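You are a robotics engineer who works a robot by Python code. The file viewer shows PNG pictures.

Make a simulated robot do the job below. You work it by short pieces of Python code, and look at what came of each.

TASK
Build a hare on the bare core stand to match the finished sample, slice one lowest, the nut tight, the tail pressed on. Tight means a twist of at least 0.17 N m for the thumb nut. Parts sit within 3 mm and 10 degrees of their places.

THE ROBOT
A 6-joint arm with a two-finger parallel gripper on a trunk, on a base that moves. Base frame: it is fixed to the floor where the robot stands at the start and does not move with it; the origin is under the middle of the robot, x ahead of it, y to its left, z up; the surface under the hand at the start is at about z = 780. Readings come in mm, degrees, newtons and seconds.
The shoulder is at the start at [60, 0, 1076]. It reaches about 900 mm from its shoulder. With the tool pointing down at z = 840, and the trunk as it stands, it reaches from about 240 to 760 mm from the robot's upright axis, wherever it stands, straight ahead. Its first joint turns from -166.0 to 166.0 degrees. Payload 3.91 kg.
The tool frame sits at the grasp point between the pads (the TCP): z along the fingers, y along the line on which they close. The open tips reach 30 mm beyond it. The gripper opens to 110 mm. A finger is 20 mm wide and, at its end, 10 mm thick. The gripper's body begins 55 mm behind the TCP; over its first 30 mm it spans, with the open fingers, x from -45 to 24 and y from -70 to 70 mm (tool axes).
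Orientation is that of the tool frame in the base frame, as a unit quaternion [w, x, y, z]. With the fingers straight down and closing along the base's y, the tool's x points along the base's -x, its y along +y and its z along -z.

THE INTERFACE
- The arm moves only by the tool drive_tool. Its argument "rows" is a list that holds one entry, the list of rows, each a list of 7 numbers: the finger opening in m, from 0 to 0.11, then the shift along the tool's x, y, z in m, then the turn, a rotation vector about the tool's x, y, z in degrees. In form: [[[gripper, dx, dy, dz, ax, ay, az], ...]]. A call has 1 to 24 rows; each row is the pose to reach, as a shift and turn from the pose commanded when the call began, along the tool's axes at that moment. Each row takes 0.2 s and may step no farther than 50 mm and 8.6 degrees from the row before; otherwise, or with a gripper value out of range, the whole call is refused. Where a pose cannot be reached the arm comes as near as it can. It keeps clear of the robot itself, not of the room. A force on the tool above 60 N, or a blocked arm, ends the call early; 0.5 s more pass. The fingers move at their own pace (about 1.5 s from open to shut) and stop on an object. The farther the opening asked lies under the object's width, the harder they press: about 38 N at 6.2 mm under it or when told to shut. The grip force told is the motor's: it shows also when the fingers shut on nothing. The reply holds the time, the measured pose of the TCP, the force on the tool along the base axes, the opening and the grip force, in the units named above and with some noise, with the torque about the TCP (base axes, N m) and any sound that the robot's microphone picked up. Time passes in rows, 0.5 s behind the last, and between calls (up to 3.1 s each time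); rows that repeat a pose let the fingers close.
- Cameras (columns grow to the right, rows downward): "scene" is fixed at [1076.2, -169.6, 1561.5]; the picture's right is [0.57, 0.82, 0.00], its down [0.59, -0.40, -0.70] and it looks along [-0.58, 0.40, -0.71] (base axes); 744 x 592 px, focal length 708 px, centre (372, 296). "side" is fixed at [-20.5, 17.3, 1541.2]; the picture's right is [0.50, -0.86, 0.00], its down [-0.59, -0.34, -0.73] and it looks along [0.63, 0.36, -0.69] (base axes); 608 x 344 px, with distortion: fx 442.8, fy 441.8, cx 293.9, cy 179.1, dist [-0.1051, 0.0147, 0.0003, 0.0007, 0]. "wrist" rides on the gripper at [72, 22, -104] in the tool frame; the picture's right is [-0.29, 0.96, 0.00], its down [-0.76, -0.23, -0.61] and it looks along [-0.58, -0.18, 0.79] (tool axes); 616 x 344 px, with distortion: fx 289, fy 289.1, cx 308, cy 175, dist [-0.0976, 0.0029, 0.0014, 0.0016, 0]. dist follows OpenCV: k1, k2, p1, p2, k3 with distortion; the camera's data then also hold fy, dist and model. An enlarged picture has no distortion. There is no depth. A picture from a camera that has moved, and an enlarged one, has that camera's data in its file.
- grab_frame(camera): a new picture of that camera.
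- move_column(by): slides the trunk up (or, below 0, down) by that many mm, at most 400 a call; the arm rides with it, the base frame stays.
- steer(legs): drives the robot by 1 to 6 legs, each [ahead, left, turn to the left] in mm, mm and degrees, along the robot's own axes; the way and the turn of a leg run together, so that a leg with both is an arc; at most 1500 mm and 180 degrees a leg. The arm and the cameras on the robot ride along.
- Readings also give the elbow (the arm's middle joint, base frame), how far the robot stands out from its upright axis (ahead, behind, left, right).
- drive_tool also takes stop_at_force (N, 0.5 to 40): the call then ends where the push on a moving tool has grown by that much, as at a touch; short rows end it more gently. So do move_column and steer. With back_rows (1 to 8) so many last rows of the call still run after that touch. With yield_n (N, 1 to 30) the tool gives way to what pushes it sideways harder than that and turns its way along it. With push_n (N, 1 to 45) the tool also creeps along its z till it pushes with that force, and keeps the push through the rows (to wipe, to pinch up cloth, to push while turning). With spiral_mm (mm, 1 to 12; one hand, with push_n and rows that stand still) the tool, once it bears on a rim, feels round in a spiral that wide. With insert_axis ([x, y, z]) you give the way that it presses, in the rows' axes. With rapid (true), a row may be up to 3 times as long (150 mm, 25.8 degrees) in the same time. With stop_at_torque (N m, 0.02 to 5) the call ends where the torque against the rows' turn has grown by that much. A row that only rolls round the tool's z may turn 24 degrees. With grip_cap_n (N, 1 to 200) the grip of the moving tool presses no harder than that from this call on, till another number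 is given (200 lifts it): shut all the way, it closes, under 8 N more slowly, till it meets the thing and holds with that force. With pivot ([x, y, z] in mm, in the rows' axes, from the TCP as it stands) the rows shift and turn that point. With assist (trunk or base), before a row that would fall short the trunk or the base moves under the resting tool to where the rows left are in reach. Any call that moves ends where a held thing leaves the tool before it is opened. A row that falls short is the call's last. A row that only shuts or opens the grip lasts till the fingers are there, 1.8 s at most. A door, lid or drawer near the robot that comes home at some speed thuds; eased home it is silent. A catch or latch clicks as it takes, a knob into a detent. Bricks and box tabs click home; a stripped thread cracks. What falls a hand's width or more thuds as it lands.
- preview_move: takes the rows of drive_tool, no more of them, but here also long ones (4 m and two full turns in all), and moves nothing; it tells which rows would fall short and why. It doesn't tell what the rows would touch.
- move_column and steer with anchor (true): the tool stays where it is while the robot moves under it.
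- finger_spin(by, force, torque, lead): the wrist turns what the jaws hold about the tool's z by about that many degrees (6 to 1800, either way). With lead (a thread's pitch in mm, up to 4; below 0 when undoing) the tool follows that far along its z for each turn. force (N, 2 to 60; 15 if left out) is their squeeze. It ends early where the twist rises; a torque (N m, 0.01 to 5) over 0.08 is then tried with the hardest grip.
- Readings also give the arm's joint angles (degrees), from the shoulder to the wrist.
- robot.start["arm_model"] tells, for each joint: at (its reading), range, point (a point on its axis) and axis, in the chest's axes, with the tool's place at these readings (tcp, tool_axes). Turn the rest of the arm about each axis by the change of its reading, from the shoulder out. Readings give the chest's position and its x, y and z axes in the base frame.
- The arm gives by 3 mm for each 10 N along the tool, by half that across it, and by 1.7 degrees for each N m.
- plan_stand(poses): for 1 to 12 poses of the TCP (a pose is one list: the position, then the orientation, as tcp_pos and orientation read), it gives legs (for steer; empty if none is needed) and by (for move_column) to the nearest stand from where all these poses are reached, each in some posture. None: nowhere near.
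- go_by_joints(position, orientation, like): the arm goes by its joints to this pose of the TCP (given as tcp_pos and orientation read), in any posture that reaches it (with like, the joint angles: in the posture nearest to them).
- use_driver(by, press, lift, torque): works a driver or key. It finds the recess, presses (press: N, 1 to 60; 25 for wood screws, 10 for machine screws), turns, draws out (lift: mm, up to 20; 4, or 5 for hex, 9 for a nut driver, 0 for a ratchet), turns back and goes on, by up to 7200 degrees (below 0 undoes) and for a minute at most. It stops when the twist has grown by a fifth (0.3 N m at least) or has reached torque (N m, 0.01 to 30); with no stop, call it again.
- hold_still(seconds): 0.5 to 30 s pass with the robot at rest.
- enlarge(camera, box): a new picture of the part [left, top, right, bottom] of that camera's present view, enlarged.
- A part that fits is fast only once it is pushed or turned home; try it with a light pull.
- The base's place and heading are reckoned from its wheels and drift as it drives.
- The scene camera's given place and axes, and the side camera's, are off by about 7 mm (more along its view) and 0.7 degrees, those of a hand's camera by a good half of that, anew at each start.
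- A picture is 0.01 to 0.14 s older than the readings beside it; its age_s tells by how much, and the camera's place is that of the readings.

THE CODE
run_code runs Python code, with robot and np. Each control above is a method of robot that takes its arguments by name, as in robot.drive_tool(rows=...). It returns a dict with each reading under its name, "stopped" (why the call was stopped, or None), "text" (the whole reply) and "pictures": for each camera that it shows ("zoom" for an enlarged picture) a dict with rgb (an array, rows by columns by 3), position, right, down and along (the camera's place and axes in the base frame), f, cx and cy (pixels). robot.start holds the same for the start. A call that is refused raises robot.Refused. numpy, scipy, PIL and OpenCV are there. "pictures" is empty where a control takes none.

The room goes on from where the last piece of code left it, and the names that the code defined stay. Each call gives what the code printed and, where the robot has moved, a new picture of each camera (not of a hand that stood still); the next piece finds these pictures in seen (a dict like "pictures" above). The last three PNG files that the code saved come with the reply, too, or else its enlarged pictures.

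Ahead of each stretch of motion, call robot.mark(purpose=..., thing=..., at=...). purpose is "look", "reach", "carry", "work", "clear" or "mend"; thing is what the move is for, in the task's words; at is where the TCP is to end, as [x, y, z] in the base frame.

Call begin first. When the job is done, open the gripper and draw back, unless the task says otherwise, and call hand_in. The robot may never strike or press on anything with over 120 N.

Request:
begin()

```text
The code runs in /workdir/runs/start0.
time_s: 0.0
tcp_pos: [449.5, -118.4, 1055.8]
orientation: [0.0, 0.0, 1.0, 0.0]
ft_force: [-0.2, 0.8, 0.1]
moment: [-0.02, 0.0, 0.0]
opening: 109.9
finger_force: 0.0
joint angles: [17.0, 22.4, 0.0, 91.3, 0.0, 66.2, -17.0]
elbow: [166.8, -31.2, 1422.5]
trunk travel left (down, up): [-516.0, 74.0]
robot x, y, heading: [-0.5, -0.1, -0.2]
stands out: [499.0, 296.0, 296.0, 296.0]
chest position: [0.6, -0.4, 1076.4]
chest axes: [[1.0, 0.0, -0.0005], [0.0, 1.0, -0.0002], [0.0005, 0.0002, 1.0]]
at 0 s; pictures: scene, wrist, side
```

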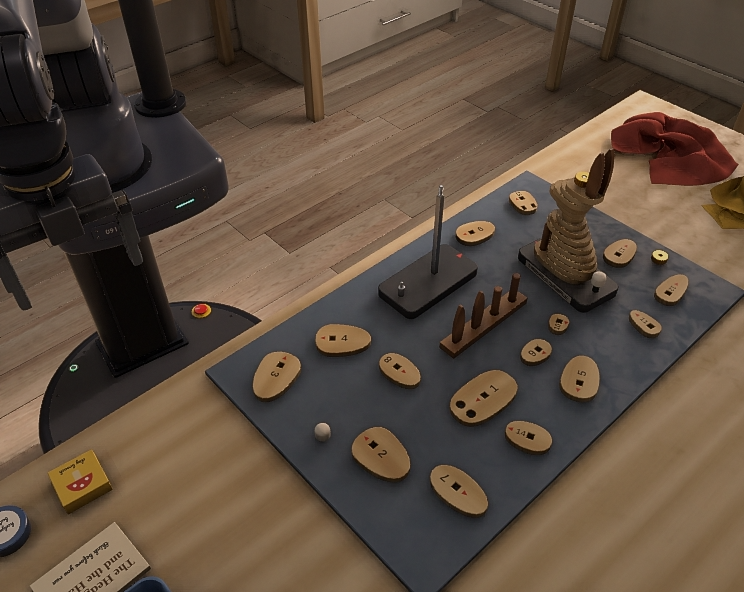

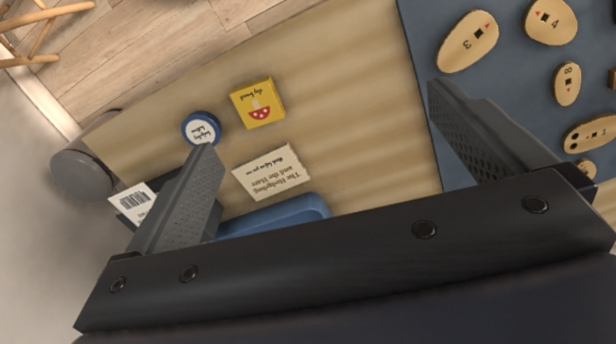

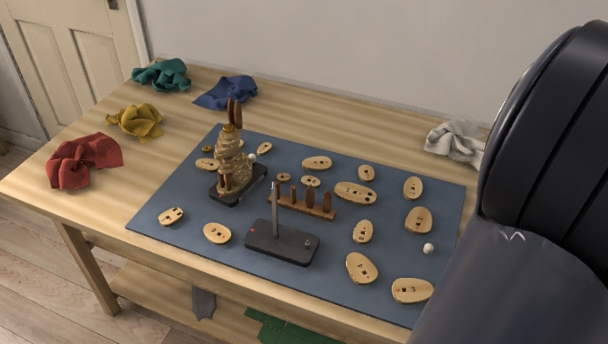

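```python
import os, json
from PIL import Image
print(os.getcwd())
for k,v in robot.start.items():
    if k!='pictures': print(k, v)
for k,p in robot.start['pictures'].items():
    print(k,{a:b for a,b in p.items() if a!='rgb'})
r=robot.enlarge(camera='scene',box=[490,130,650,330])
p=r['pictures']['zoom']; print(p['rgb'].shape,{a:b for a,b in p.items() if a!='rgb'})
r=robot.enlarge(camera='scene',box=[365,170,545,370])
r=robot.enlarge(camera='side',box=[190,85,290,215])
```

```text
/workdir/runs/start0
stopped None
text time_s: 0.0
tcp_pos: [449.5, -118.4, 1055.8]
orientation: [0.0, 0.0, 1.0, 0.0]
ft_force: [-0.2, 0.8, 0.1]
moment: [-0.02, 0.0, 0.0]
opening: 109.9
finger_force: 0.0
joint angles: [17.0, 22.4, 0.0, 91.3, 0.0, 66.2, -17.0]
elbow: [166.8, -31.2, 1422.5]
trunk travel left (down, up): [-516.0, 74.0]
robot x, y, heading: [-0.5, -0.1, -0.2]
stands out: [499.0, 296.0, 296.0, 296.0]
chest position: [0.6, -0.4, 1076.4]
chest axes: [[1.0, 0.0, -0.0005], [0.0, 1.0, -0.0002], [0.0005, 0.0002, 1.0]]
time_s 0.0
tcp_pos [449.5, -118.4, 1055.8]
orientation [0.0, 0.0, 1.0, 0.0]
ft_force [-0.2, 0.8, 0.1]
moment [-0.02, 0.0, 0.0]
opening 109.9
finger_force 0.0
joint angles [17.0, 22.4, 0.0, 91.3, 0.0, 66.2, -17.0]
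elbow [166.8, -31.2, 1422.5]
trunk travel left (down, up) [-516.0, 74.0]
robot x, y, heading [-0.5, -0.1, -0.2]
stands out [499.0, 296.0, 296.0, 296.0]
chest position [0.6, -0.4, 1076.4]
chest axes [[1.0, 0.0, -0.0005], [0.0, 1.0, -0.0002], [0.0005, 0.0002, 1.0]]
arm_model {'at': [16.97, 22.43, 0.0, 91.32, 0.0, 66.25, -16.97], 'range': [[-164.0, 164.0], [-84.0, 118.0], [0.0, 0.0], [2.0, 152.0], [-164.0, 164.0], [-115.0, 115.0], [-172.0, 172.0]], 'point': [[59.5, -0.2, -165.4], [59.4, -0.2, 0.2], [99.2, -12.4, 101.1], [165.6, -32.7, 348.1], [248.2, -57.9, 277.4], [448.3, -118.9, 185.5], [448.3, -118.9, 115.5]], 'axis': [[0.0005, 0.0002, -1.0], [0.2919, 0.9565, 0.0004], [0.0, 0.0, 0.0], [0.2919, 0.9565, 0.0004], [0.8757, -0.2671, -0.4023], [0.2918, 0.9565, 0.0003], [0.0006, 0.0001, -1.0]], 'slides': [False, False, False, False, False, False, False], 'tcp': [448.4, -118.9, -19.5], 'tool_axes': [[-1.0, -0.0001, -0.0006], [-0.0001, 1.0, 0.0001], [0.0006, 0.0001, -1.0]]}
scene {'position': array([1076.2, -169.6, 1561.5]), 'right': array([0.5672, 0.8236, 0.    ]), 'down': array([ 0.587 , -0.4043, -0.7014]), 'along': array([-0.5777,  0.3979, -0.7127]), 'f': 707.7, 'cx': 372.0, 'cy': 296.0, 'age_s': 0.106}
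wrist {'position': array([ 376. ,  -95.8, 1161.3]), 'right': array([ 2.897e-01,  9.571e-01, -3.000e-04]), 'down': array([ 0.7592, -0.2296,  0.6091]), 'along': array([ 0.5828, -0.1768, -0.7932]), 'f': 289.0, 'cx': 308.0, 'cy': 175.0, 'fy': 289.1, 'dist': array([-0.0976,  0.0029,  0.0014,  0.0016,  0.    ]), 'model': 'radial', 'age_s': 0.021}
side {'position': array([ -20.5,   17.3, 1541.2]), 'right': array([ 0.5018, -0.865 ,  0.    ]), 'down': array([-0.5937, -0.3444, -0.7273]), 'along': array([ 0.6291,  0.3649, -0.6864]), 'f': 442.8, 'cx': 293.9, 'cy': 179.1, 'fy': 441.8, 'dist': array([-0.1051,  0.0147,  0.0003,  0.0007,  0.    ]), 'model': 'radial', 'age_s': 0.106}
(592, 744, 3) {'position': array([1076.2, -169.6, 1561.5]), 'right': array([0.5672, 0.8236, 0.    ]), 'down': array([ 0.587 , -0.4043, -0.7014]), 'along': array([-0.5777,  0.3979, -0.7127]), 'f': 2094.9, 'cx': -214.1, 'cy': 491.4, 'age_s': 0.106}
at 0 s; pictures: 002_zoom.png, 003_zoom.png, 004_zoom.png
```

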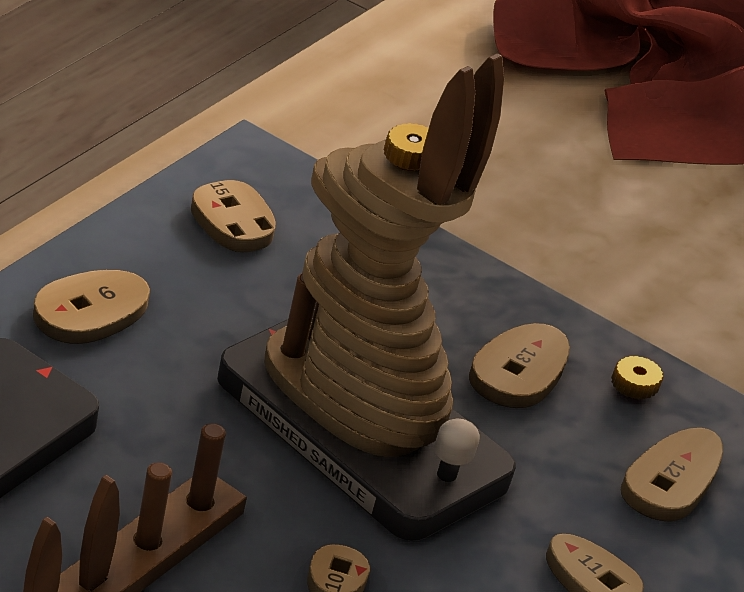

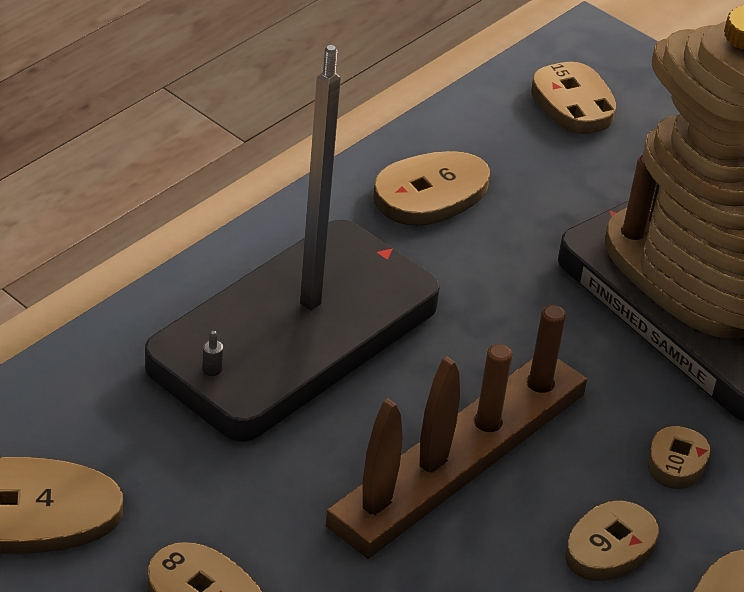

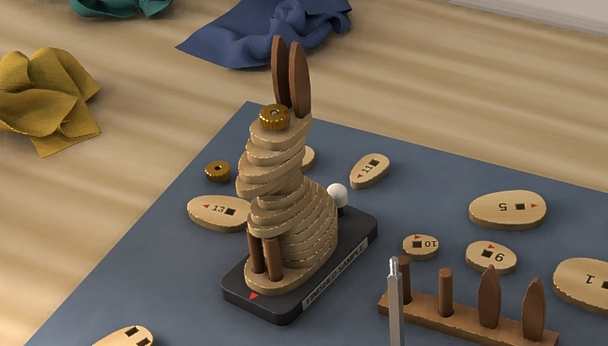

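```python
import cv2, pickle
Z={}
def zoom(cam,box,name=None):
    r=robot.enlarge(camera=cam,box=[float(b) for b in box])
    p=r['pictures']['zoom']
    if name: Z[name]=p
    return p
zoom('scene',[240,310,425,457],'a')
zoom('scene',[340,400,525,547],'b')
zoom('scene',[440,310,625,457],'c')
```

```text
at 0 s; pictures: 005_zoom.png, 006_zoom.png, 007_zoom.png
```

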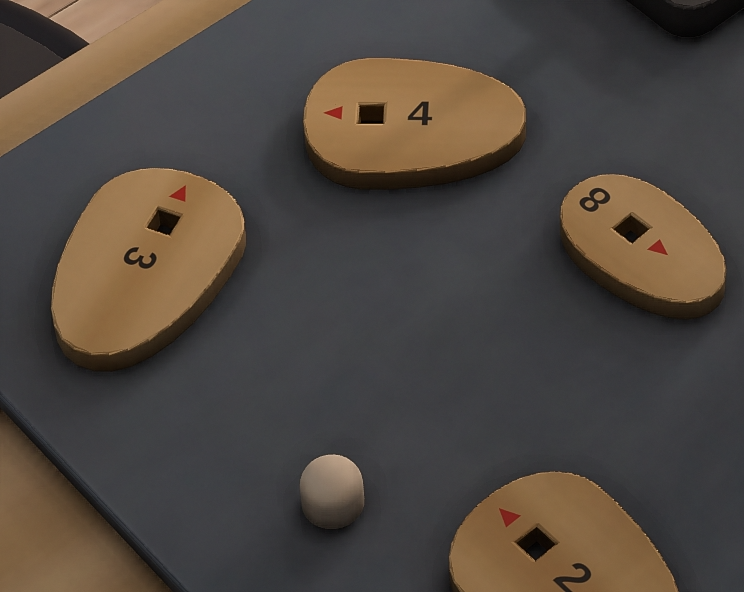

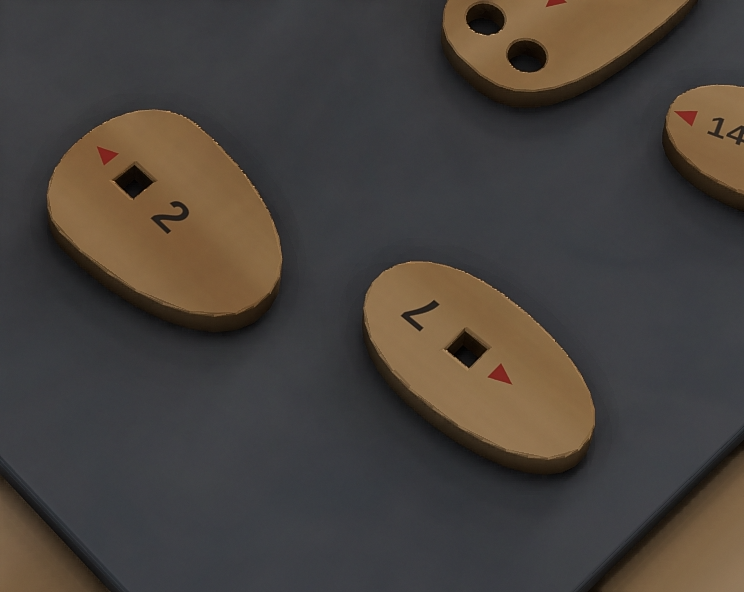

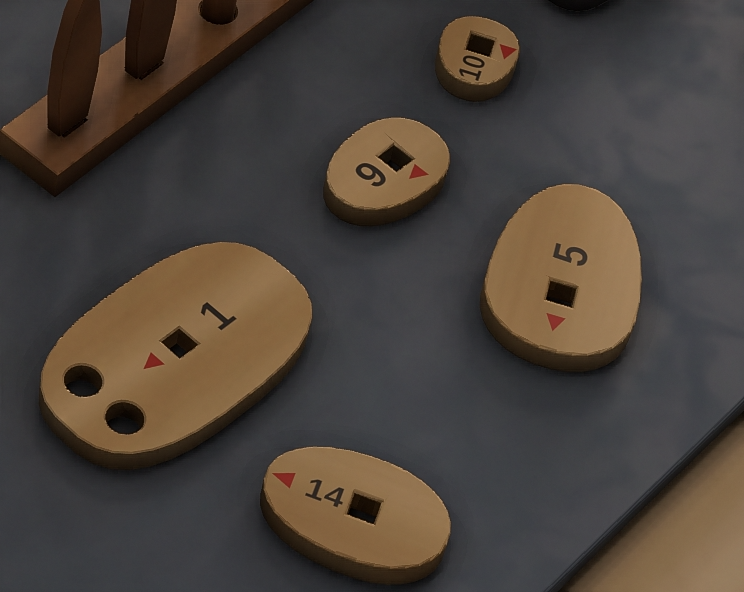

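```python
zoom('scene',[510,140,634,238],'s1')
zoom('scene',[505,215,629,313],'s2')
zoom('side',[185,150,287,208],'s3')
```

```text
at 0 s; pictures: 008_zoom.png, 009_zoom.png, 010_zoom.png
```

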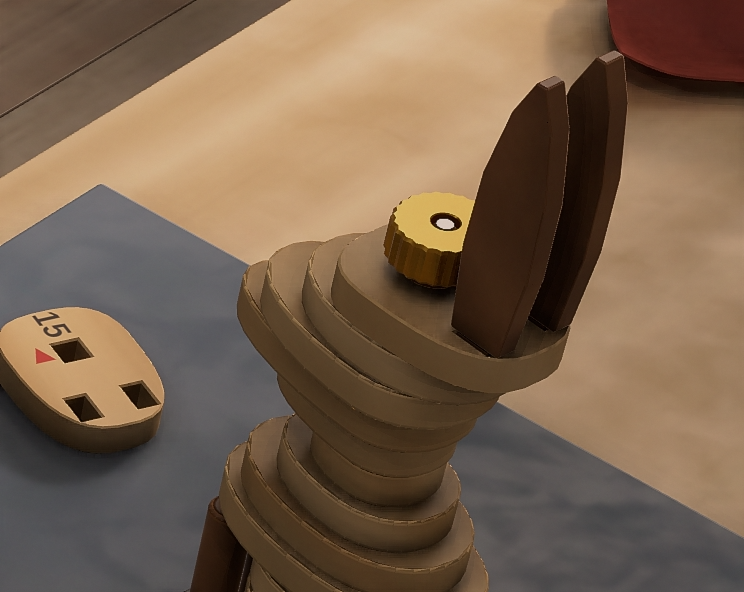

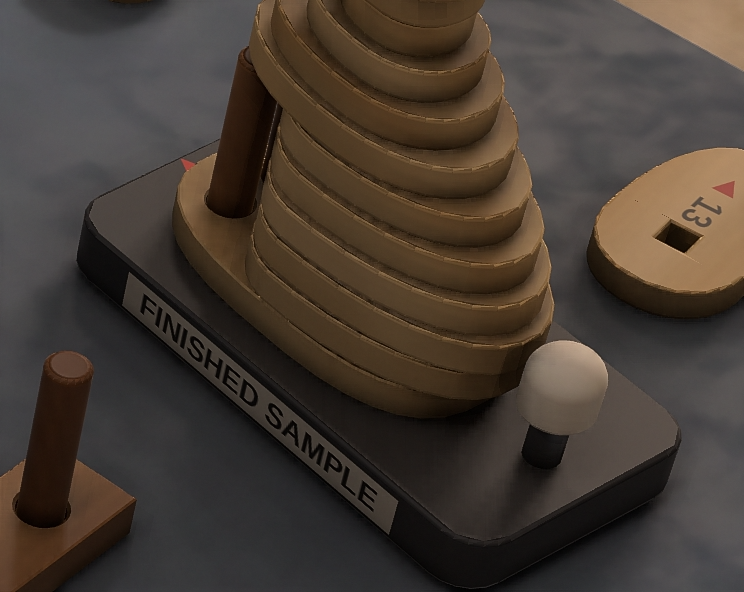

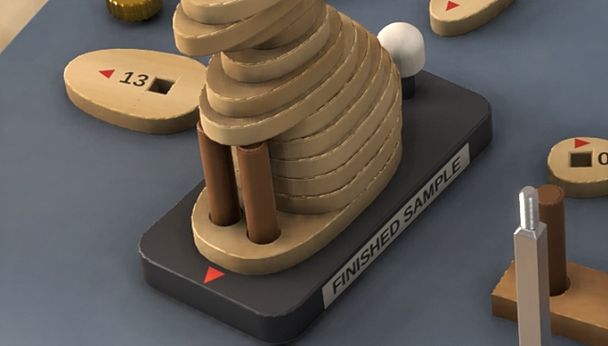

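```python
from scipy.spatial.transform import Rotation as Rot
from scipy.optimize import least_squares
def camR(p):
    R=np.array([p['right'],p['down'],p['along']],float)
    U,S,Vt=np.linalg.svd(R); return U@Vt
def proj(p,X):
    X=np.asarray(X,float); c=(X-np.asarray(p['position']))@camR(p).T
    x=c[...,0]/c[...,2]; y=c[...,1]/c[...,2]
    if p.get('dist') is not None:
        k1,k2,p1,p2,k3=p['dist']; r2=x*x+y*y; d=1+k1*r2+k2*r2*r2+k3*r2**3
        x,y=x*d+2*p1*x*y+p2*(r2+2*x*x), y*d+p1*(r2+2*y*y)+2*p2*x*y
    return np.stack([p['f']*x+p['cx'],p.get('fy',p['f'])*y+p['cy']],-1)
def ray(p,uv):
    uv=np.asarray(uv,float)
    x=(uv[...,0]-p['cx'])/p['f']; y=(uv[...,1]-p['cy'])/p.get('fy',p['f'])
    if p.get('dist') is not None:
        k1,k2,p1,p2,k3=p['dist']; x0,y0=x.copy(),y.copy()
        for i in range(30):
            r2=x*x+y*y; d=1+k1*r2+k2*r2*r2+k3*r2**3
            x,y=(x0-2*p1*x*y-p2*(r2+2*x*x))/d,(y0-p1*(r2+2*y*y)-2*p2*x*y)/d
    d=np.stack([x,y,np.ones_like(x)],-1)@camR(p)
    return d/np.linalg.norm(d,axis=-1,keepdims=True)
def onz(p,uv,z):
    d=ray(p,uv); o=np.asarray(p['position'],float)
    t=(z-o[2])/d[...,2]
    return o+d*t[...,None]
def tri(obs):
    A=np.zeros((3,3)); b=np.zeros(3)
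    for p,uv in obs:
        d=ray(p,uv); M=np.eye(3)-np.outer(d,d); A+=M; b+=M@np.asarray(p['position'])
    X=np.linalg.solve(A,b)
    return X,[float(np.linalg.norm(np.cross(X-np.asarray(p['position']),ray(p,uv)))) for p,uv in obs]
def rect(p,c,z,half,s):
    # top view: picture right = -y, up = +x ; s px per mm
    n=int(2*half*s); j,i=np.meshgrid(np.arange(n),np.arange(n))
    X=np.stack([c[0]-(i-(n-1)/2)/s,c[1]-(j-(n-1)/2)/s,np.full(i.shape,z)],-1)
    uv=proj(p,X).astype(np.float32)
    return cv2.remap(np.ascontiguousarray(p['rgb']),uv[...,0],uv[...,1],cv2.INTER_CUBIC)
S0=robot.start['pictures']['scene']; D0=robot.start['pictures']['side']; W0=robot.start['pictures']['wrist']
px={1:(484,396),2:(381,451),3:(277,373),4:(343,337),5:(580,376),6:(475,231),7:(459,488),8:(399,368),9:(536,350),10:(559,322),11:(645,321),12:(671,288),13:(620,251),14:(528,435),15:(523,201)}
for k,uv in px.items(): print(k,onz(S0,uv,793).round(0))
Image.fromarray(rect(S0,(560,260),793,380,1.5)).save('top_scene.png')
Image.fromarray(rect(D0,(560,260),793,380,1.5)).save('top_side.png')
```

```text
1 [693. 276. 793.]
2 [684. 114. 793.]
3 [502.  67. 793.]
4 [498. 178. 793.]
5 [742. 407. 793.]
6 [425. 488. 793.]
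7 [779. 162. 793.]
8 [590. 211. 793.]
9 [674. 390. 793.]
10 [653. 455. 793.]
11 [724. 561. 793.]
12 [700. 649. 793.]
13 [597. 650. 793.]
14 [771. 282. 793.]
15 [411. 610. 793.]
at 0 s; pictures: top_scene.png, top_side.png
```

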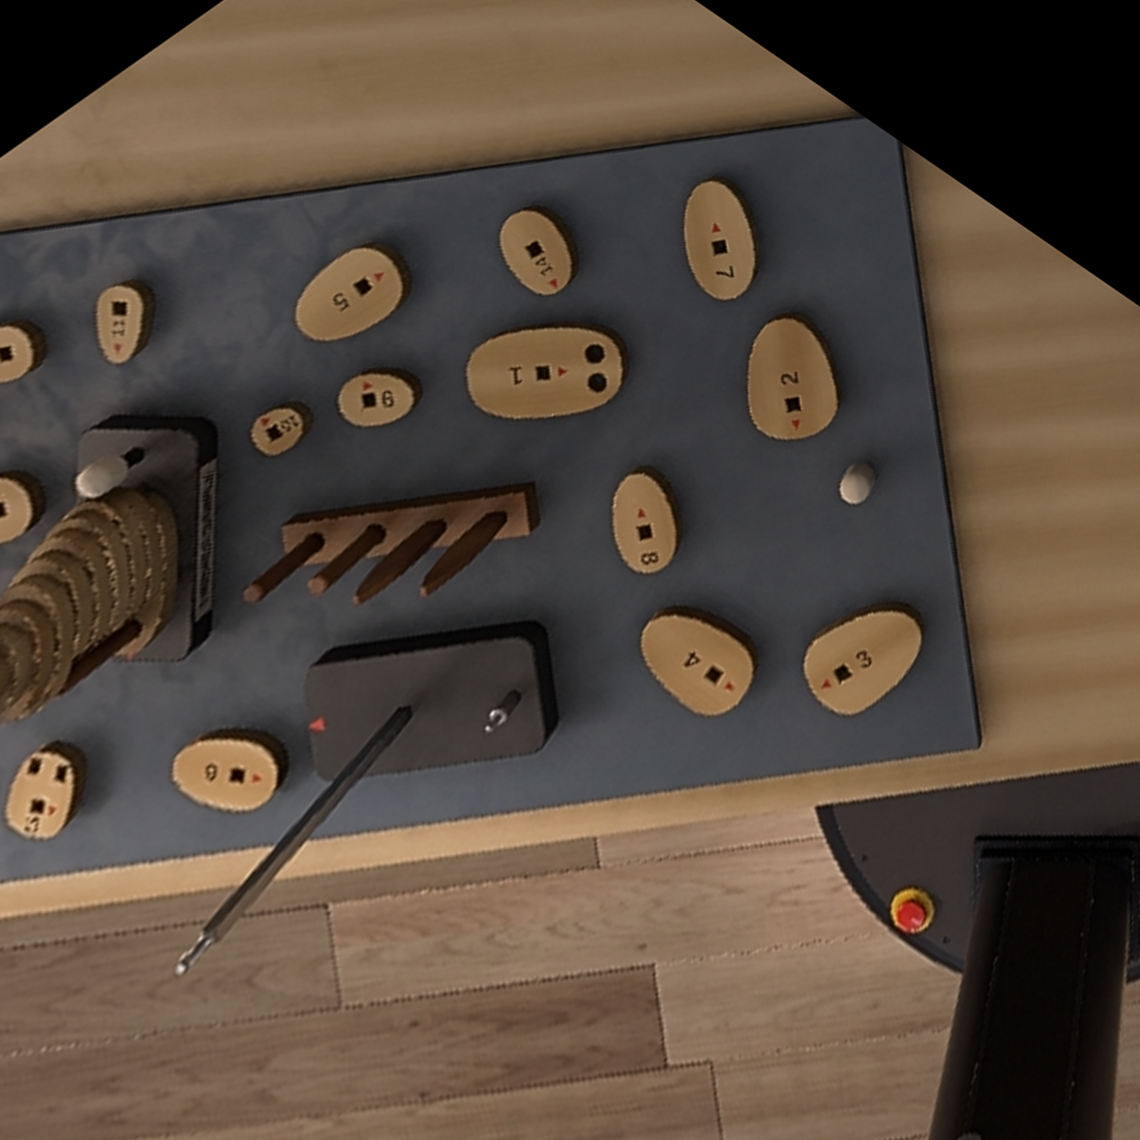

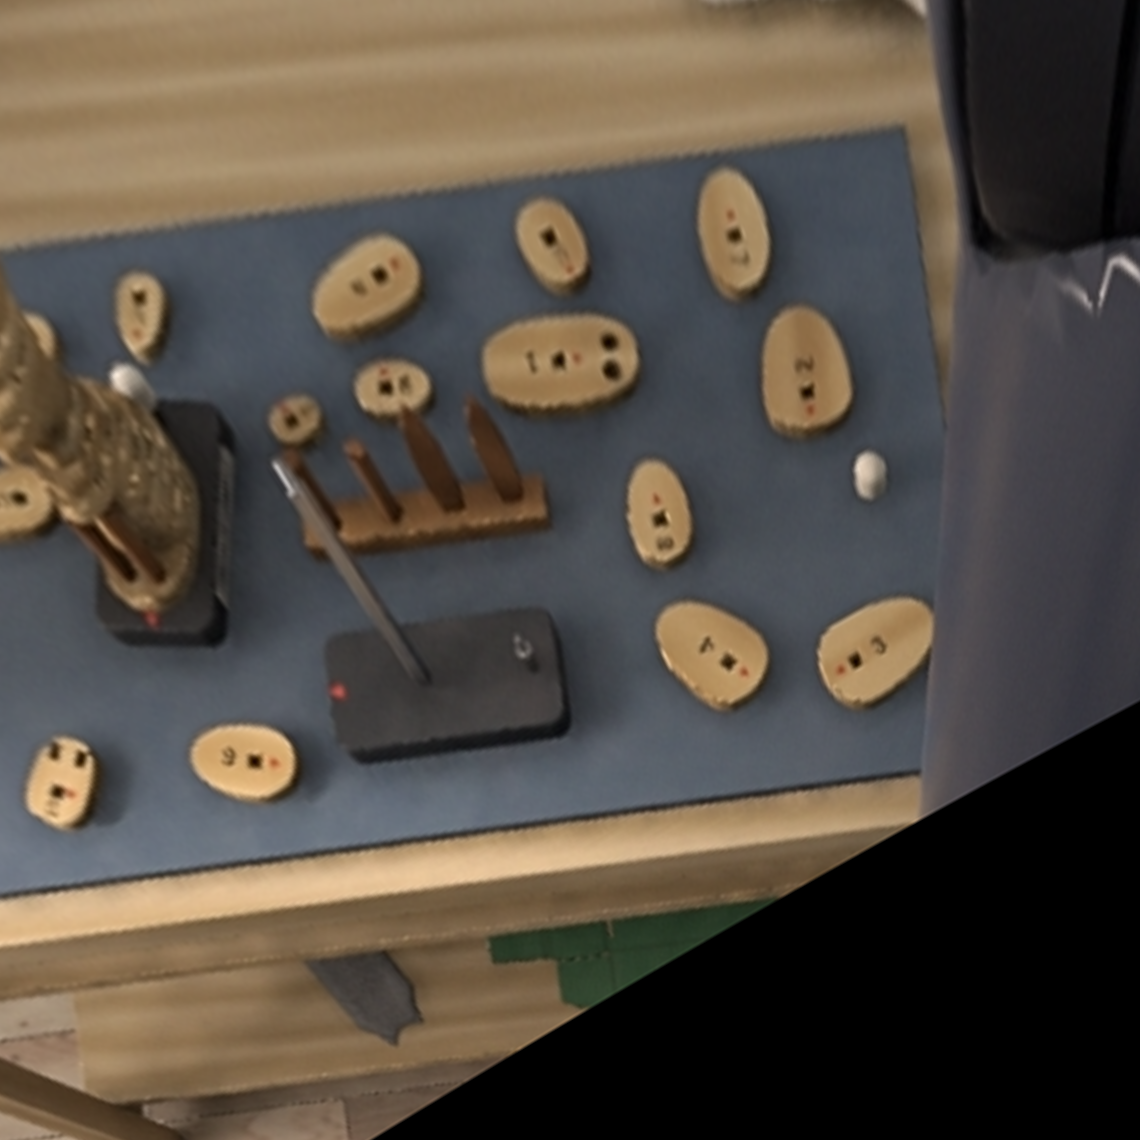

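```python
def zc(cam,uv,w,name):
    asp = 592/744 if cam=='scene' else 344/608
    W,H=(744,592) if cam=='scene' else (608,344)
    l=min(max(uv[0]-w/2,0),W-w); t=min(max(uv[1]-w*asp/2,0),H-w*asp)
    return zoom(cam,[l,t,l+w,t+w*asp],name)
C0={k:onz(S0,uv,793) for k,uv in px.items()}
for k in px:
    zc('scene',px[k],124,f'sc{k}')
    zc('side',proj(D0,C0[k]+[7,-10,0]),101,f'sd{k}')
def sheet(ims,nc):
    h,w=ims[0].shape[:2]; nr=(len(ims)+nc-1)//nc
    o=np.zeros((nr*h,nc*w,3),np.uint8)
    for i,m in enumerate(ims): o[i//nc*h:(i//nc+1)*h,i%nc*w:(i%nc+1)*w]=m
    return o
Image.fromarray(sheet([rect(Z[f'sc{k}'],C0[k],793,56,5) for k in range(1,7)],3)).save('sh1.png')
Image.fromarray(sheet([rect(Z[f'sc{k}'],C0[k],793,42,6) for k in range(7,16)],3)).save('sh2.png')
Image.fromarray(sheet([rect(Z[f'sd{k}'],C0[k]+[7,-10,0],793,56,3) for k in range(1,16)],5)).save('sh3.png')
```

```text
at 0 s; pictures: sh1.png, sh2.png, sh3.png
```

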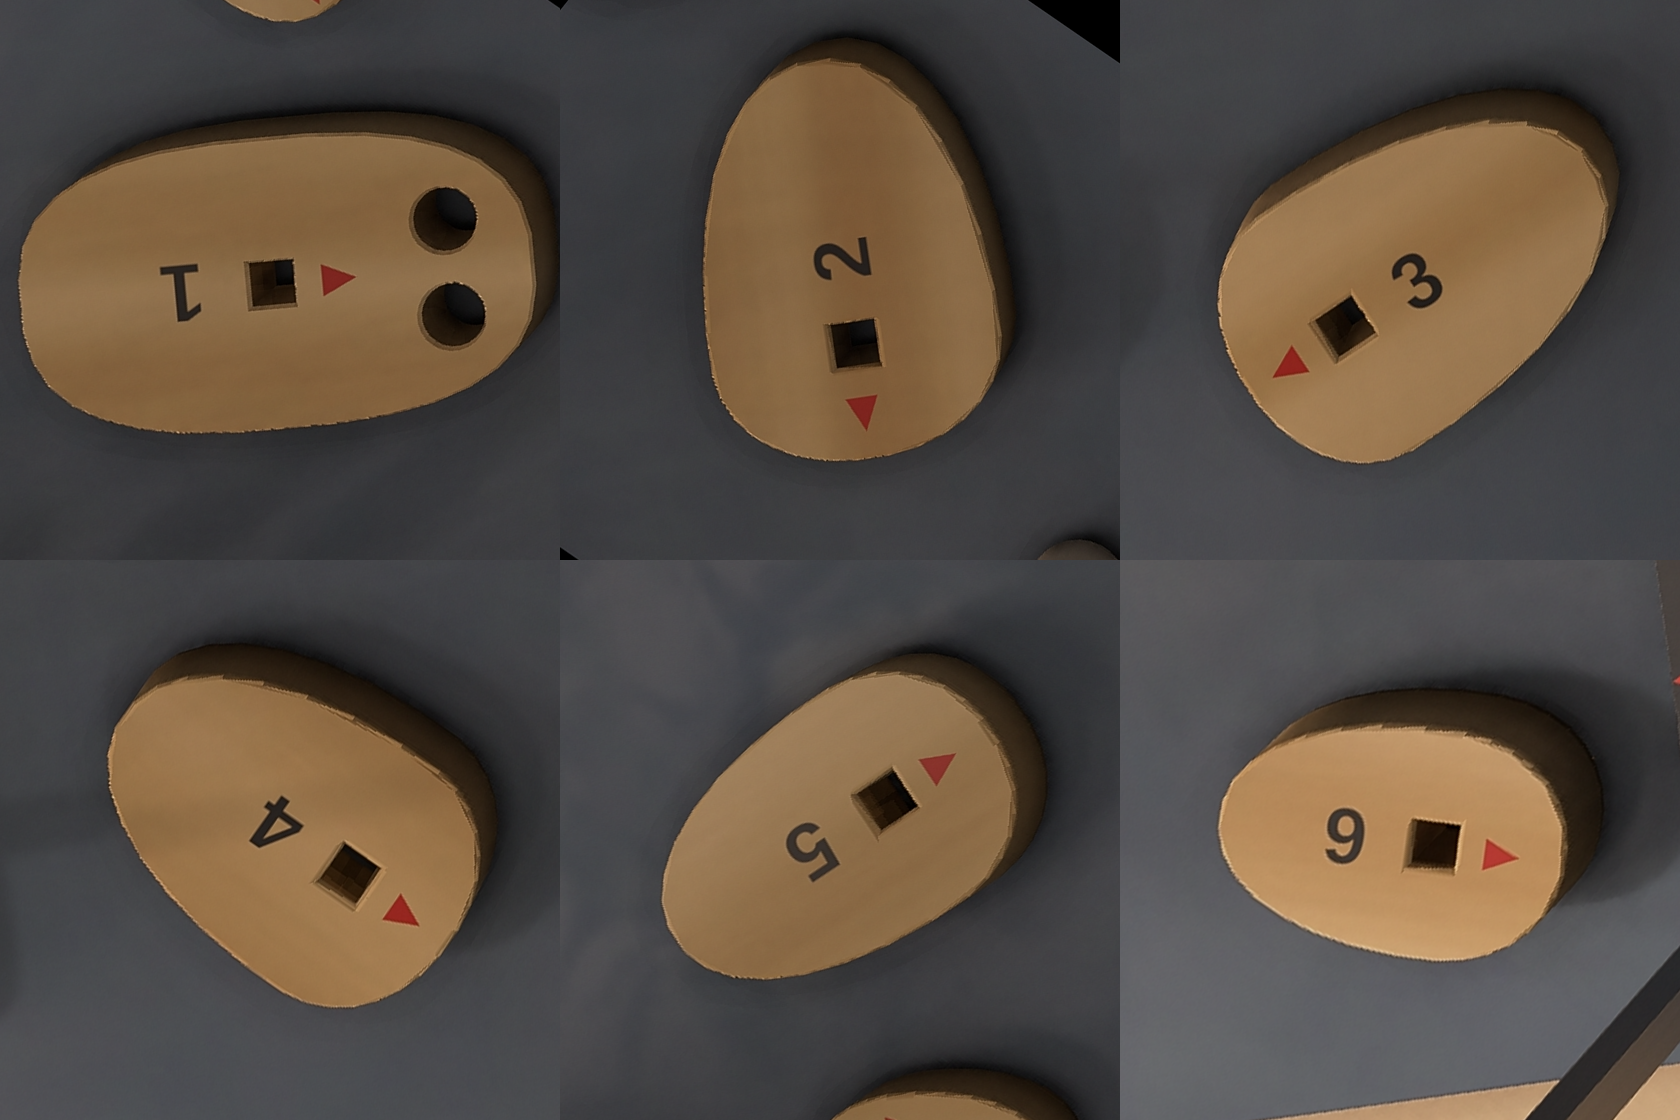

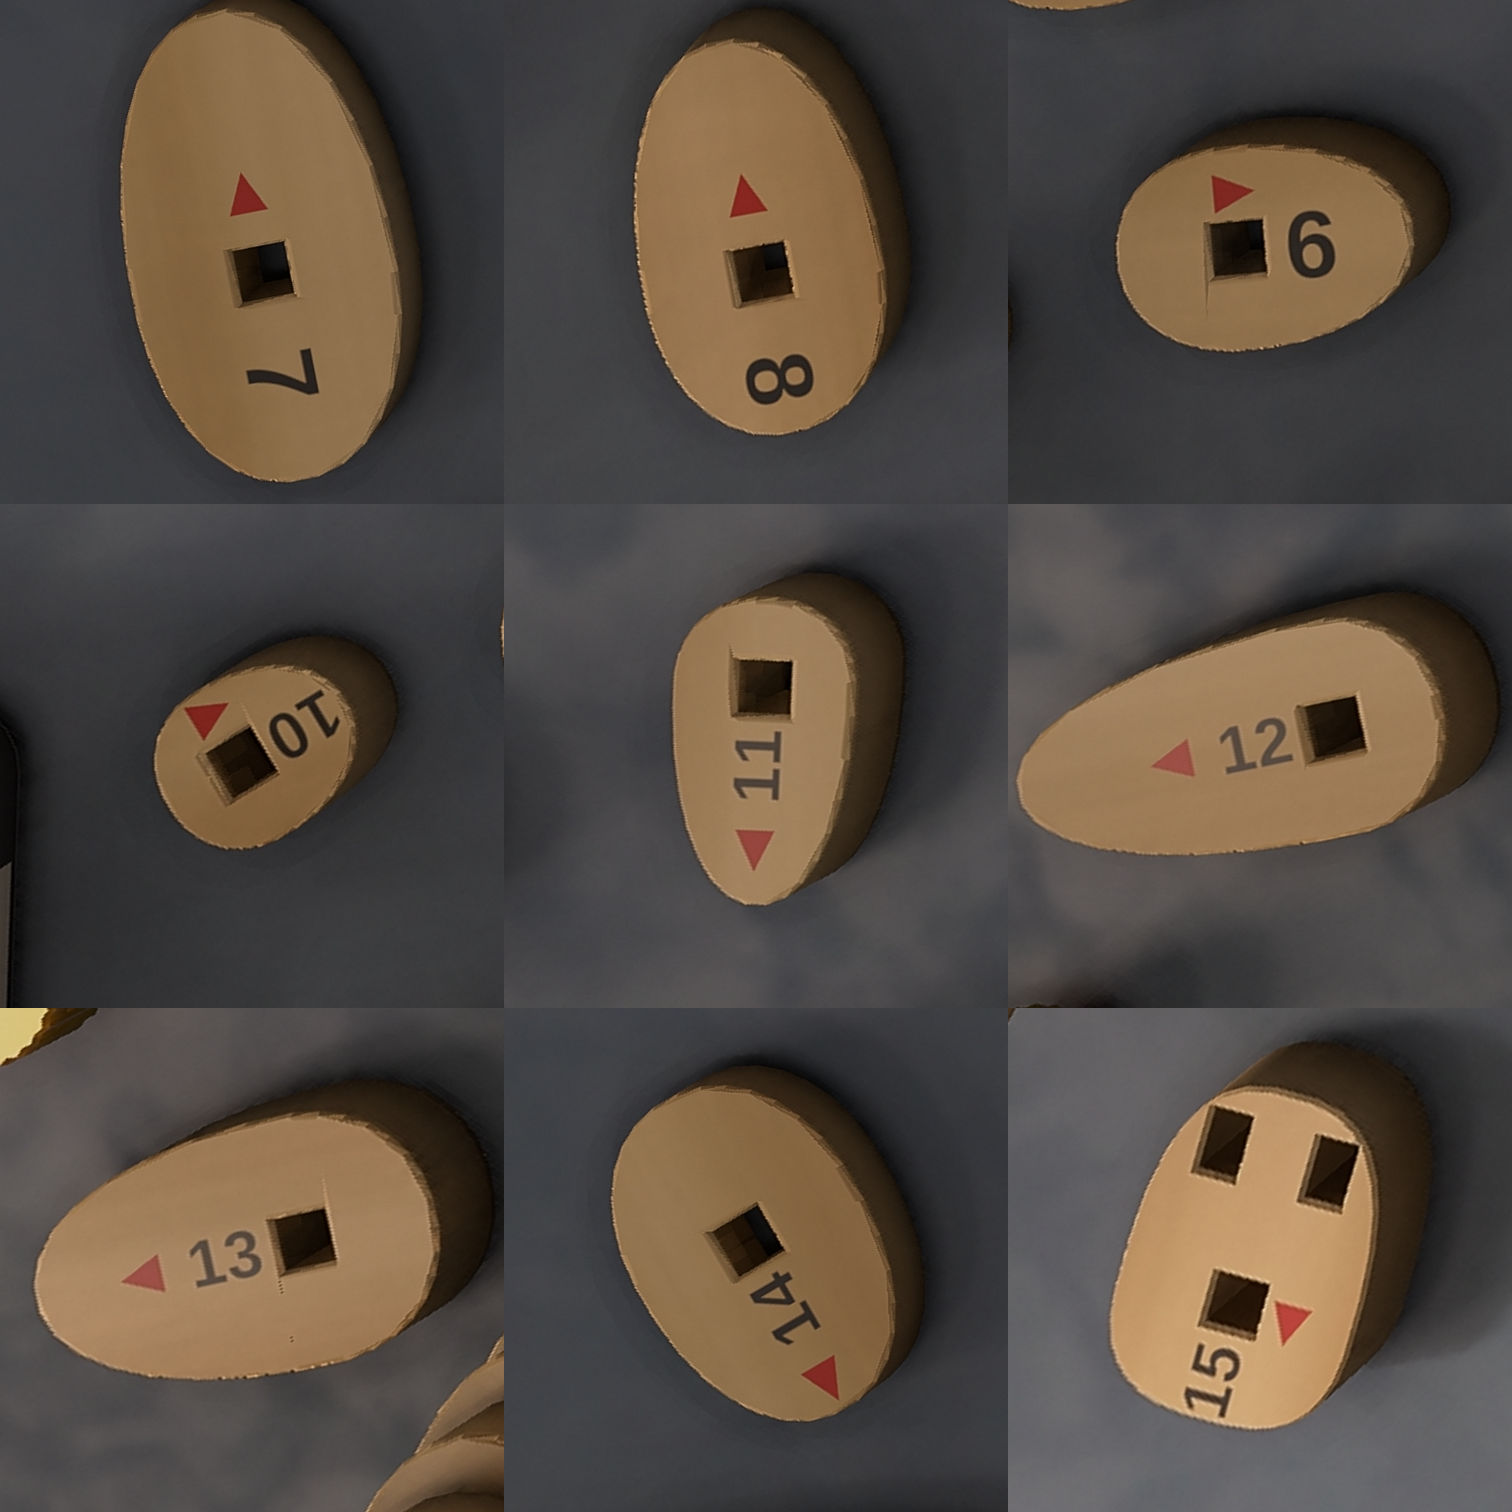

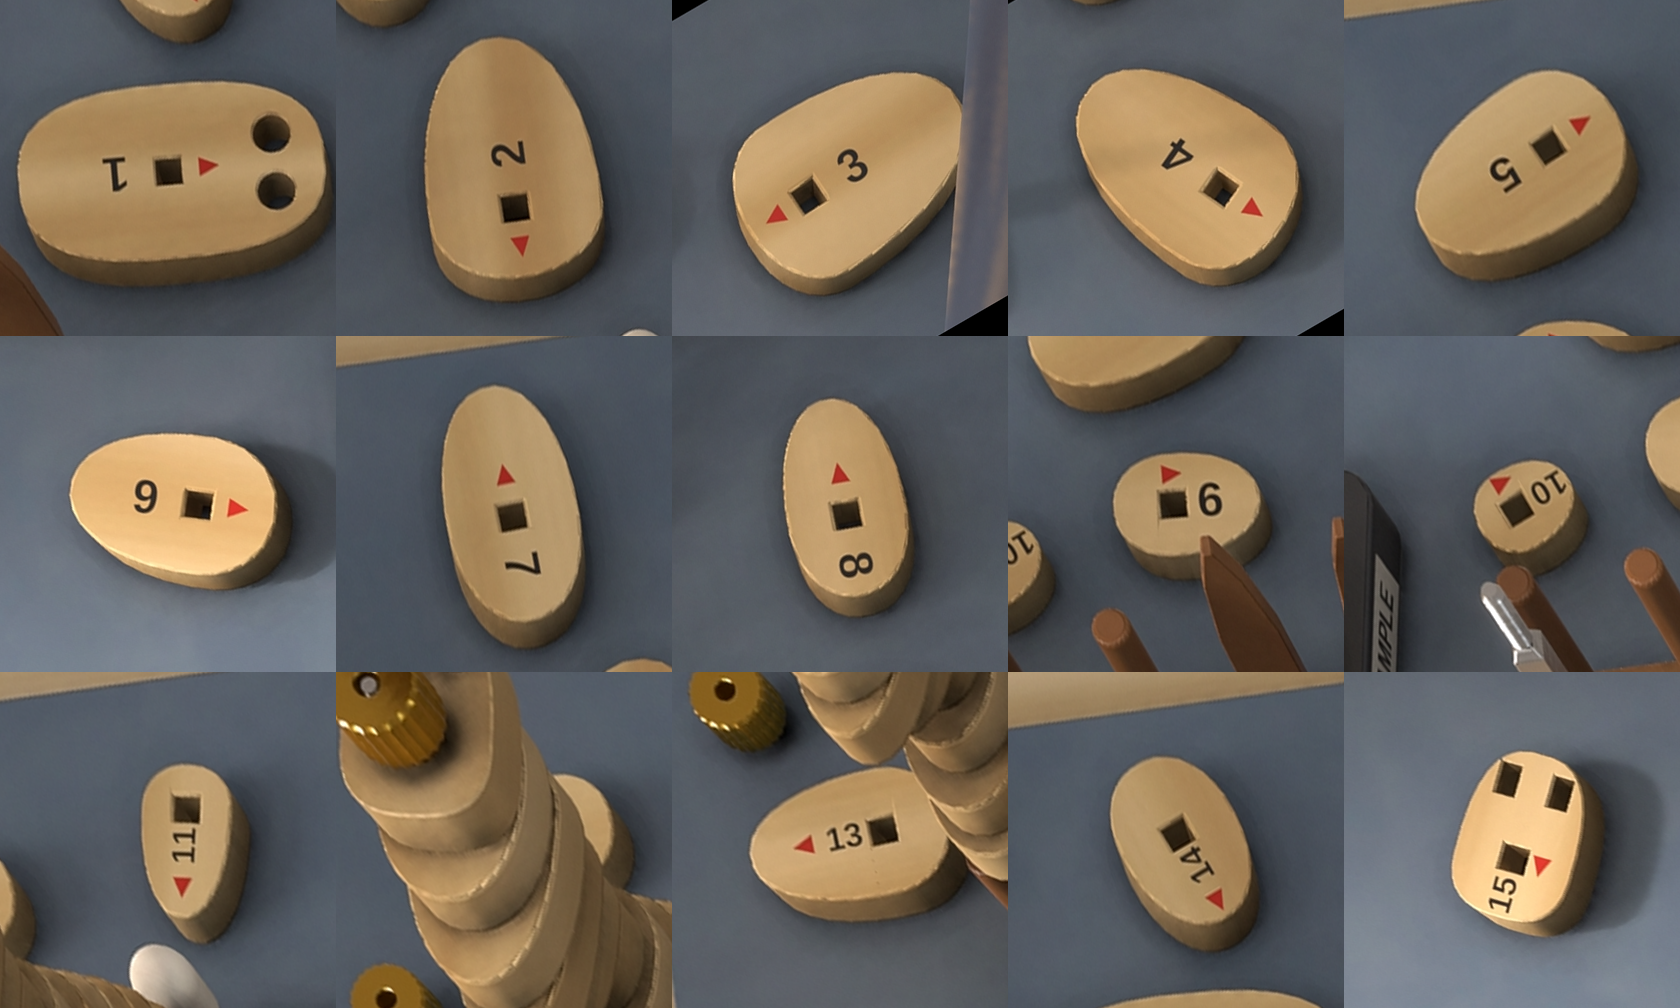

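```python
zoom('scene',[0,100,260,330],'grip0')
zoom('side',[40,190,340,344],'under')
zoom('scene',[0,170,340,470],'base0')
```

```text
at 0 s; pictures: 041_zoom.png, 042_zoom.png, 043_zoom.png
```

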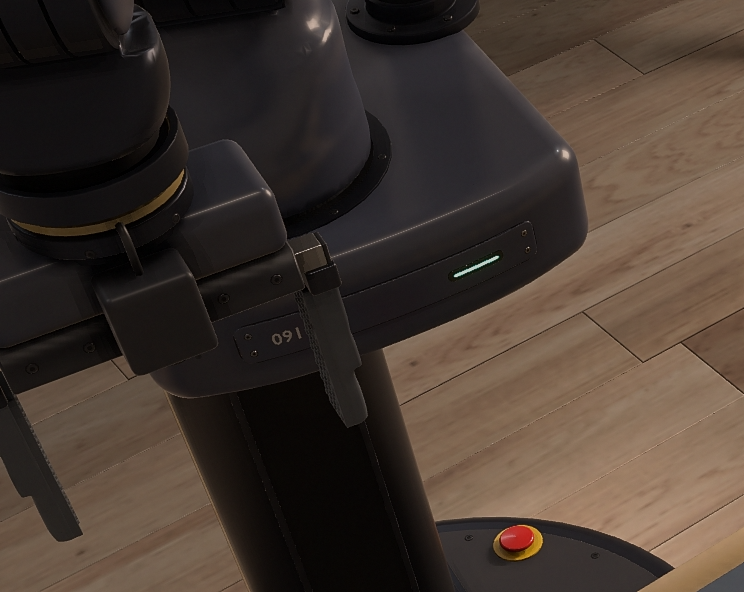

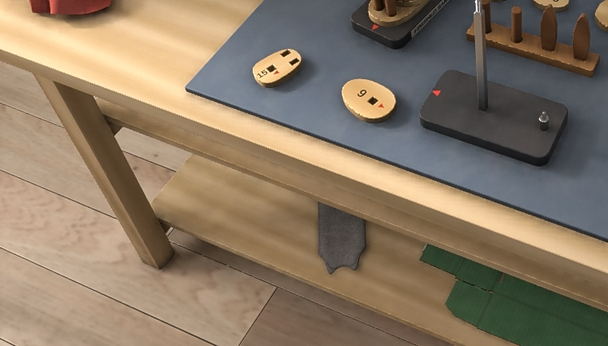

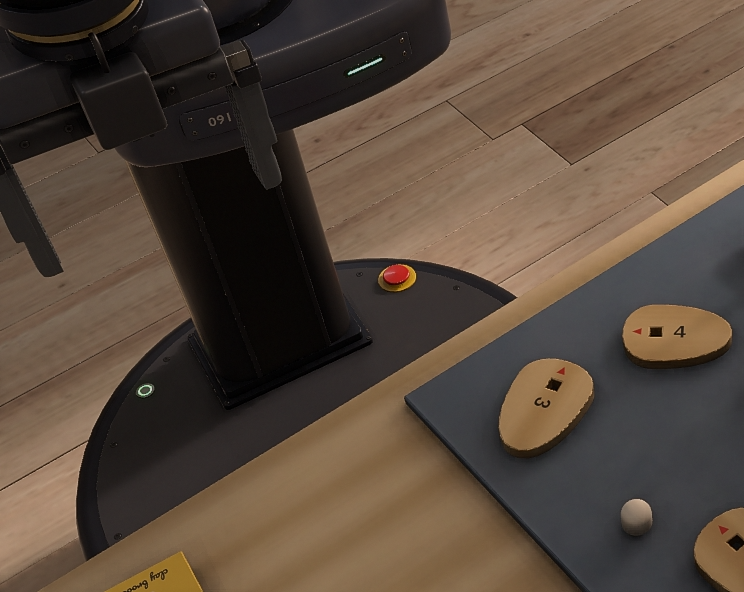

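```python
p=Z['under']
ang=np.radians(7.5); U=np.array([np.cos(ang),np.sin(ang)]); V=np.array([-np.sin(ang),np.cos(ang)])
def uvm(X): return np.array([X[:2]@U,X[:2]@V,X[2]]).round(0)
print('foot',[uvm(onz(p,q,0)) for q in [(143,261),(160,269),(174,253)]])
print('table edge top',[uvm(onz(p,q,780)) for q in [(0,46),(300,168),(600,290)]])
for z in (120,160,200,250): print('shelf',z,[uvm(onz(p,q,z)) for q in [(160,214),(300,280),(420,335)]])
p=Z['base0']
for z in (150,200,250,300): print('base rim',z,[np.linalg.norm(onz(p,q,z)[:2]).round(0) for q in [(77,500),(100,400),(180,325),(380,258),(510,296)]])
print('edge',[uvm(onz(p,q,780)) for q in [(30,592),(400,368),(740,168)]])
# features
def feats(p,c,z,half=30,s=10):
    im=rect(p,c,z,half,s).astype(np.float32)
    return im
def toXY(c,half,s,j,i):
    n=int(2*half*s); return np.array([c[0]-(i-(n-1)/2)/s,c[1]-(j-(n-1)/2)/s])
def arrow(p,c,z,half=36,s=8):
    im=rect(p,c,z,half,s).astype(np.float32)+1
    red=(im[...,0]-im[...,1])/(im[...,0]+im[...,1])
    red=cv2.GaussianBlur(red,(0,0),1.5)
    br=im[...,0]>70
    m=((red>0.27)&br).astype(np.uint8)
    n,lab,st,ce=cv2.connectedComponentsWithStats(m)
    best=None
    for i in range(1,n):
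        a=st[i,4]/s/s
        if 10<a<45 and max(st[i,2],st[i,3])<11*s:
            if best is None or abs(a-24)<abs(st[best,4]/s/s-24): best=i
    if best is None: return None
    mm=cv2.dilate((lab==best).astype(np.uint8),np.ones((int(1.5*s),int(1.5*s)),np.uint8))>0
    ring=mm&~(cv2.dilate((lab==best).astype(np.uint8),np.ones((int(1.0*s),int(1.0*s)),np.uint8))>0)
    g=im[...,1]; bg=np.median(g[ring]); fg=np.percentile(g[lab==best],30)
    w=np.clip((bg-g)/(bg-fg)*1.6-0.3,0,1)*mm
    ii,jj=np.nonzero(mm); ww=w[ii,jj]
    return np.r_[toXY(c,half,s,(jj*ww).sum()/ww.sum(),(ii*ww).sum()/ww.sum()),z], ww.sum()/s/s
A0={}
for k in range(1,16):
    a=arrow(Z[f'sc{k}'],C0[k],793); b=arrow(Z[f'sd{k}'],C0[k]+[7,-10,0],793)
    A0[k]=(a,b)
    print(k,a and (a[0].round(1),round(a[1],1)),b and (b[0].round(1),round(b[1],1)))
```

```text
foot [array([ 497., 1034.,    0.]), array([496., 992.,   0.]), array([535., 989.,   0.])]
table edge top [array([399., 876., 780.]), array([388., 440., 780.]), array([379., 100., 780.])]
shelf 120 [array([548., 992., 120.]), array([535., 671., 120.]), array([528., 427., 120.])]
shelf 160 [array([532., 965., 160.]), array([519., 653., 160.]), array([512., 415., 160.])]
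shelf 200 [array([516., 937., 200.]), array([504., 635., 200.]), array([497., 404., 200.])]
shelf 250 [array([496., 903., 250.]), array([484., 612., 250.]), array([478., 390., 250.])]
base rim 150 [np.float64(321.0), np.float64(367.0), np.float64(380.0), np.float64(389.0), np.float64(355.0)]
base rim 200 [np.float64(297.0), np.float64(327.0), np.float64(331.0), np.float64(340.0), np.float64(321.0)]
base rim 250 [np.float64(279.0), np.float64(289.0), np.float64(282.0), np.float64(291.0), np.float64(290.0)]
base rim 300 [np.float64(266.0), np.float64(256.0), np.float64(235.0), np.float64(244.0), np.float64(264.0)]
edge [array([ 402., -328.,  780.]), array([402., -54., 780.]), array([407., 273., 780.])]
1 (array([693. , 265.6, 793. ]), np.float32(22.0)) (array([700.5, 253.8, 793. ]), np.float32(21.0))
2 (array([658.5, 109.4, 793. ]), np.float32(22.1)) (array([666. ,  98.4, 793. ]), np.float32(21.2))
3 (array([484.6,  89.2, 793. ]), np.float32(21.8)) (array([492.6,  78.3, 793. ]), np.float32(21.3))
4 (array([483.3, 153.8, 793. ]), np.float32(21.7)) (array([491.3, 142.7, 793. ]), np.float32(21.3))
5 (array([756.5, 387.6, 793. ]), np.float32(22.2)) (array([763.4, 374.4, 793. ]), np.float32(20.5))
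6 (array([422.2, 469. , 793. ]), np.float32(21.7)) (array([430.8, 455.8, 793. ]), np.float32(20.9))
7 (array([788.2, 162.8, 793. ]), np.float32(22.1)) (array([795.3, 151.5, 793. ]), np.float32(20.9))
8 (array([598.3, 212.5, 793. ]), np.float32(21.9)) (array([606.1, 201. , 793. ]), np.float32(21.2))
9 (array([683.4, 395.4, 793. ]), np.float32(22.1)) (array([690.5, 382.4, 793. ]), np.float32(20.8))
10 (array([659.9, 463.2, 793. ]), np.float32(22.0)) (array([667.2, 449.5, 793. ]), np.float32(21.0))
11 (array([709.1, 561.4, 793. ]), np.float32(22.3)) (array([716.1, 546.4, 793. ]), np.float32(20.5))
12 (array([699.6, 662.3, 793. ]), np.float32(22.4)) None
13 (array([594.8, 666.9, 793. ]), np.float32(22.4)) (array([602.5, 650.7, 793. ]), np.float32(20.2))
14 (array([751.9, 270.7, 793. ]), np.float32(22.3)) (array([758.8, 258.6, 793. ]), np.float32(20.8))
15 (array([401. , 605.5, 793. ]), np.float32(21.8)) (array([409.9, 590.8, 793. ]), np.float32(20.6))
at 0 s; pictures: none, as the robot has not moved
```

```python
AM=robot.start['arm_model']
JI=[0,1,3,4,5,6]
def fk(q):
    # q: 7 joint readings -> chest frame: tcp, R, list of joint points
    R=np.eye(3); t=np.zeros(3); pts=[]
    for i in range(7):
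        P=np.array(AM['point'][i]); pts.append(R@P+t)
        a=np.array(AM['axis'][i])
        if np.linalg.norm(a)<.5: continue
        Ri=Rot.from_rotvec(a/np.linalg.norm(a)*np.radians(q[i]-AM['at'][i])).as_matrix()
        t=t+R@(P-Ri@P); R=R@Ri
    T=np.array(AM['tool_axes']).T
    return R@np.array(AM['tcp'])+t, R@T, np.array(pts)
LO=np.array([r[0] for r in AM['range']]); HI=np.array([r[1] for r in AM['range']])
def ik(pos,Rm,q0,chest,lim=False):
    q=np.array(q0,float)
    for it in range(60):
        p,R,_=fk(q)
        e=np.r_[pos-chest-p,200*Rot.from_matrix(Rm@R.T).as_rotvec()]
        if np.linalg.norm(e)<0.05: break
        J=np.zeros((6,6))
        for n,i in enumerate(JI):
            d=q.copy(); d[i]+=0.01; p2,R2,_=fk(d)
            J[:,n]=np.r_[p2-p,200*Rot.from_matrix(R2@R.T).as_rotvec()]/0.01
        dq=np.linalg.solve(J.T@J+1e-3*np.eye(6),J.T@e)
        dq*=min(1,15/np.abs(dq).max())
        q[JI]+=dq
    return q,np.linalg.norm(e)
def Rtool(h,th):
    # h: heading (deg) the camera looks to / the fingers lean to; th: tilt from vertical
    h=np.radians(h); th=np.radians(th)
    f=np.array([np.cos(h),np.sin(h),0]); 
    z=np.sin(th)*f+np.cos(th)*np.array([0,0,-1.])
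    y=np.array([-np.sin(h),np.cos(h),0])
    return np.stack([np.cross(y,z),y,z],1)
print(Rtool(0,0)); print(Rtool(0,45).round(2))
```

```text
[[-1. -0.  0.]
 [ 0.  1.  0.]
 [-0.  0. -1.]]
[[-0.71 -0.    0.71]
 [ 0.    1.    0.  ]
 [-0.71  0.   -0.71]]
at 0 s; pictures: none, as the robot has not moved
```

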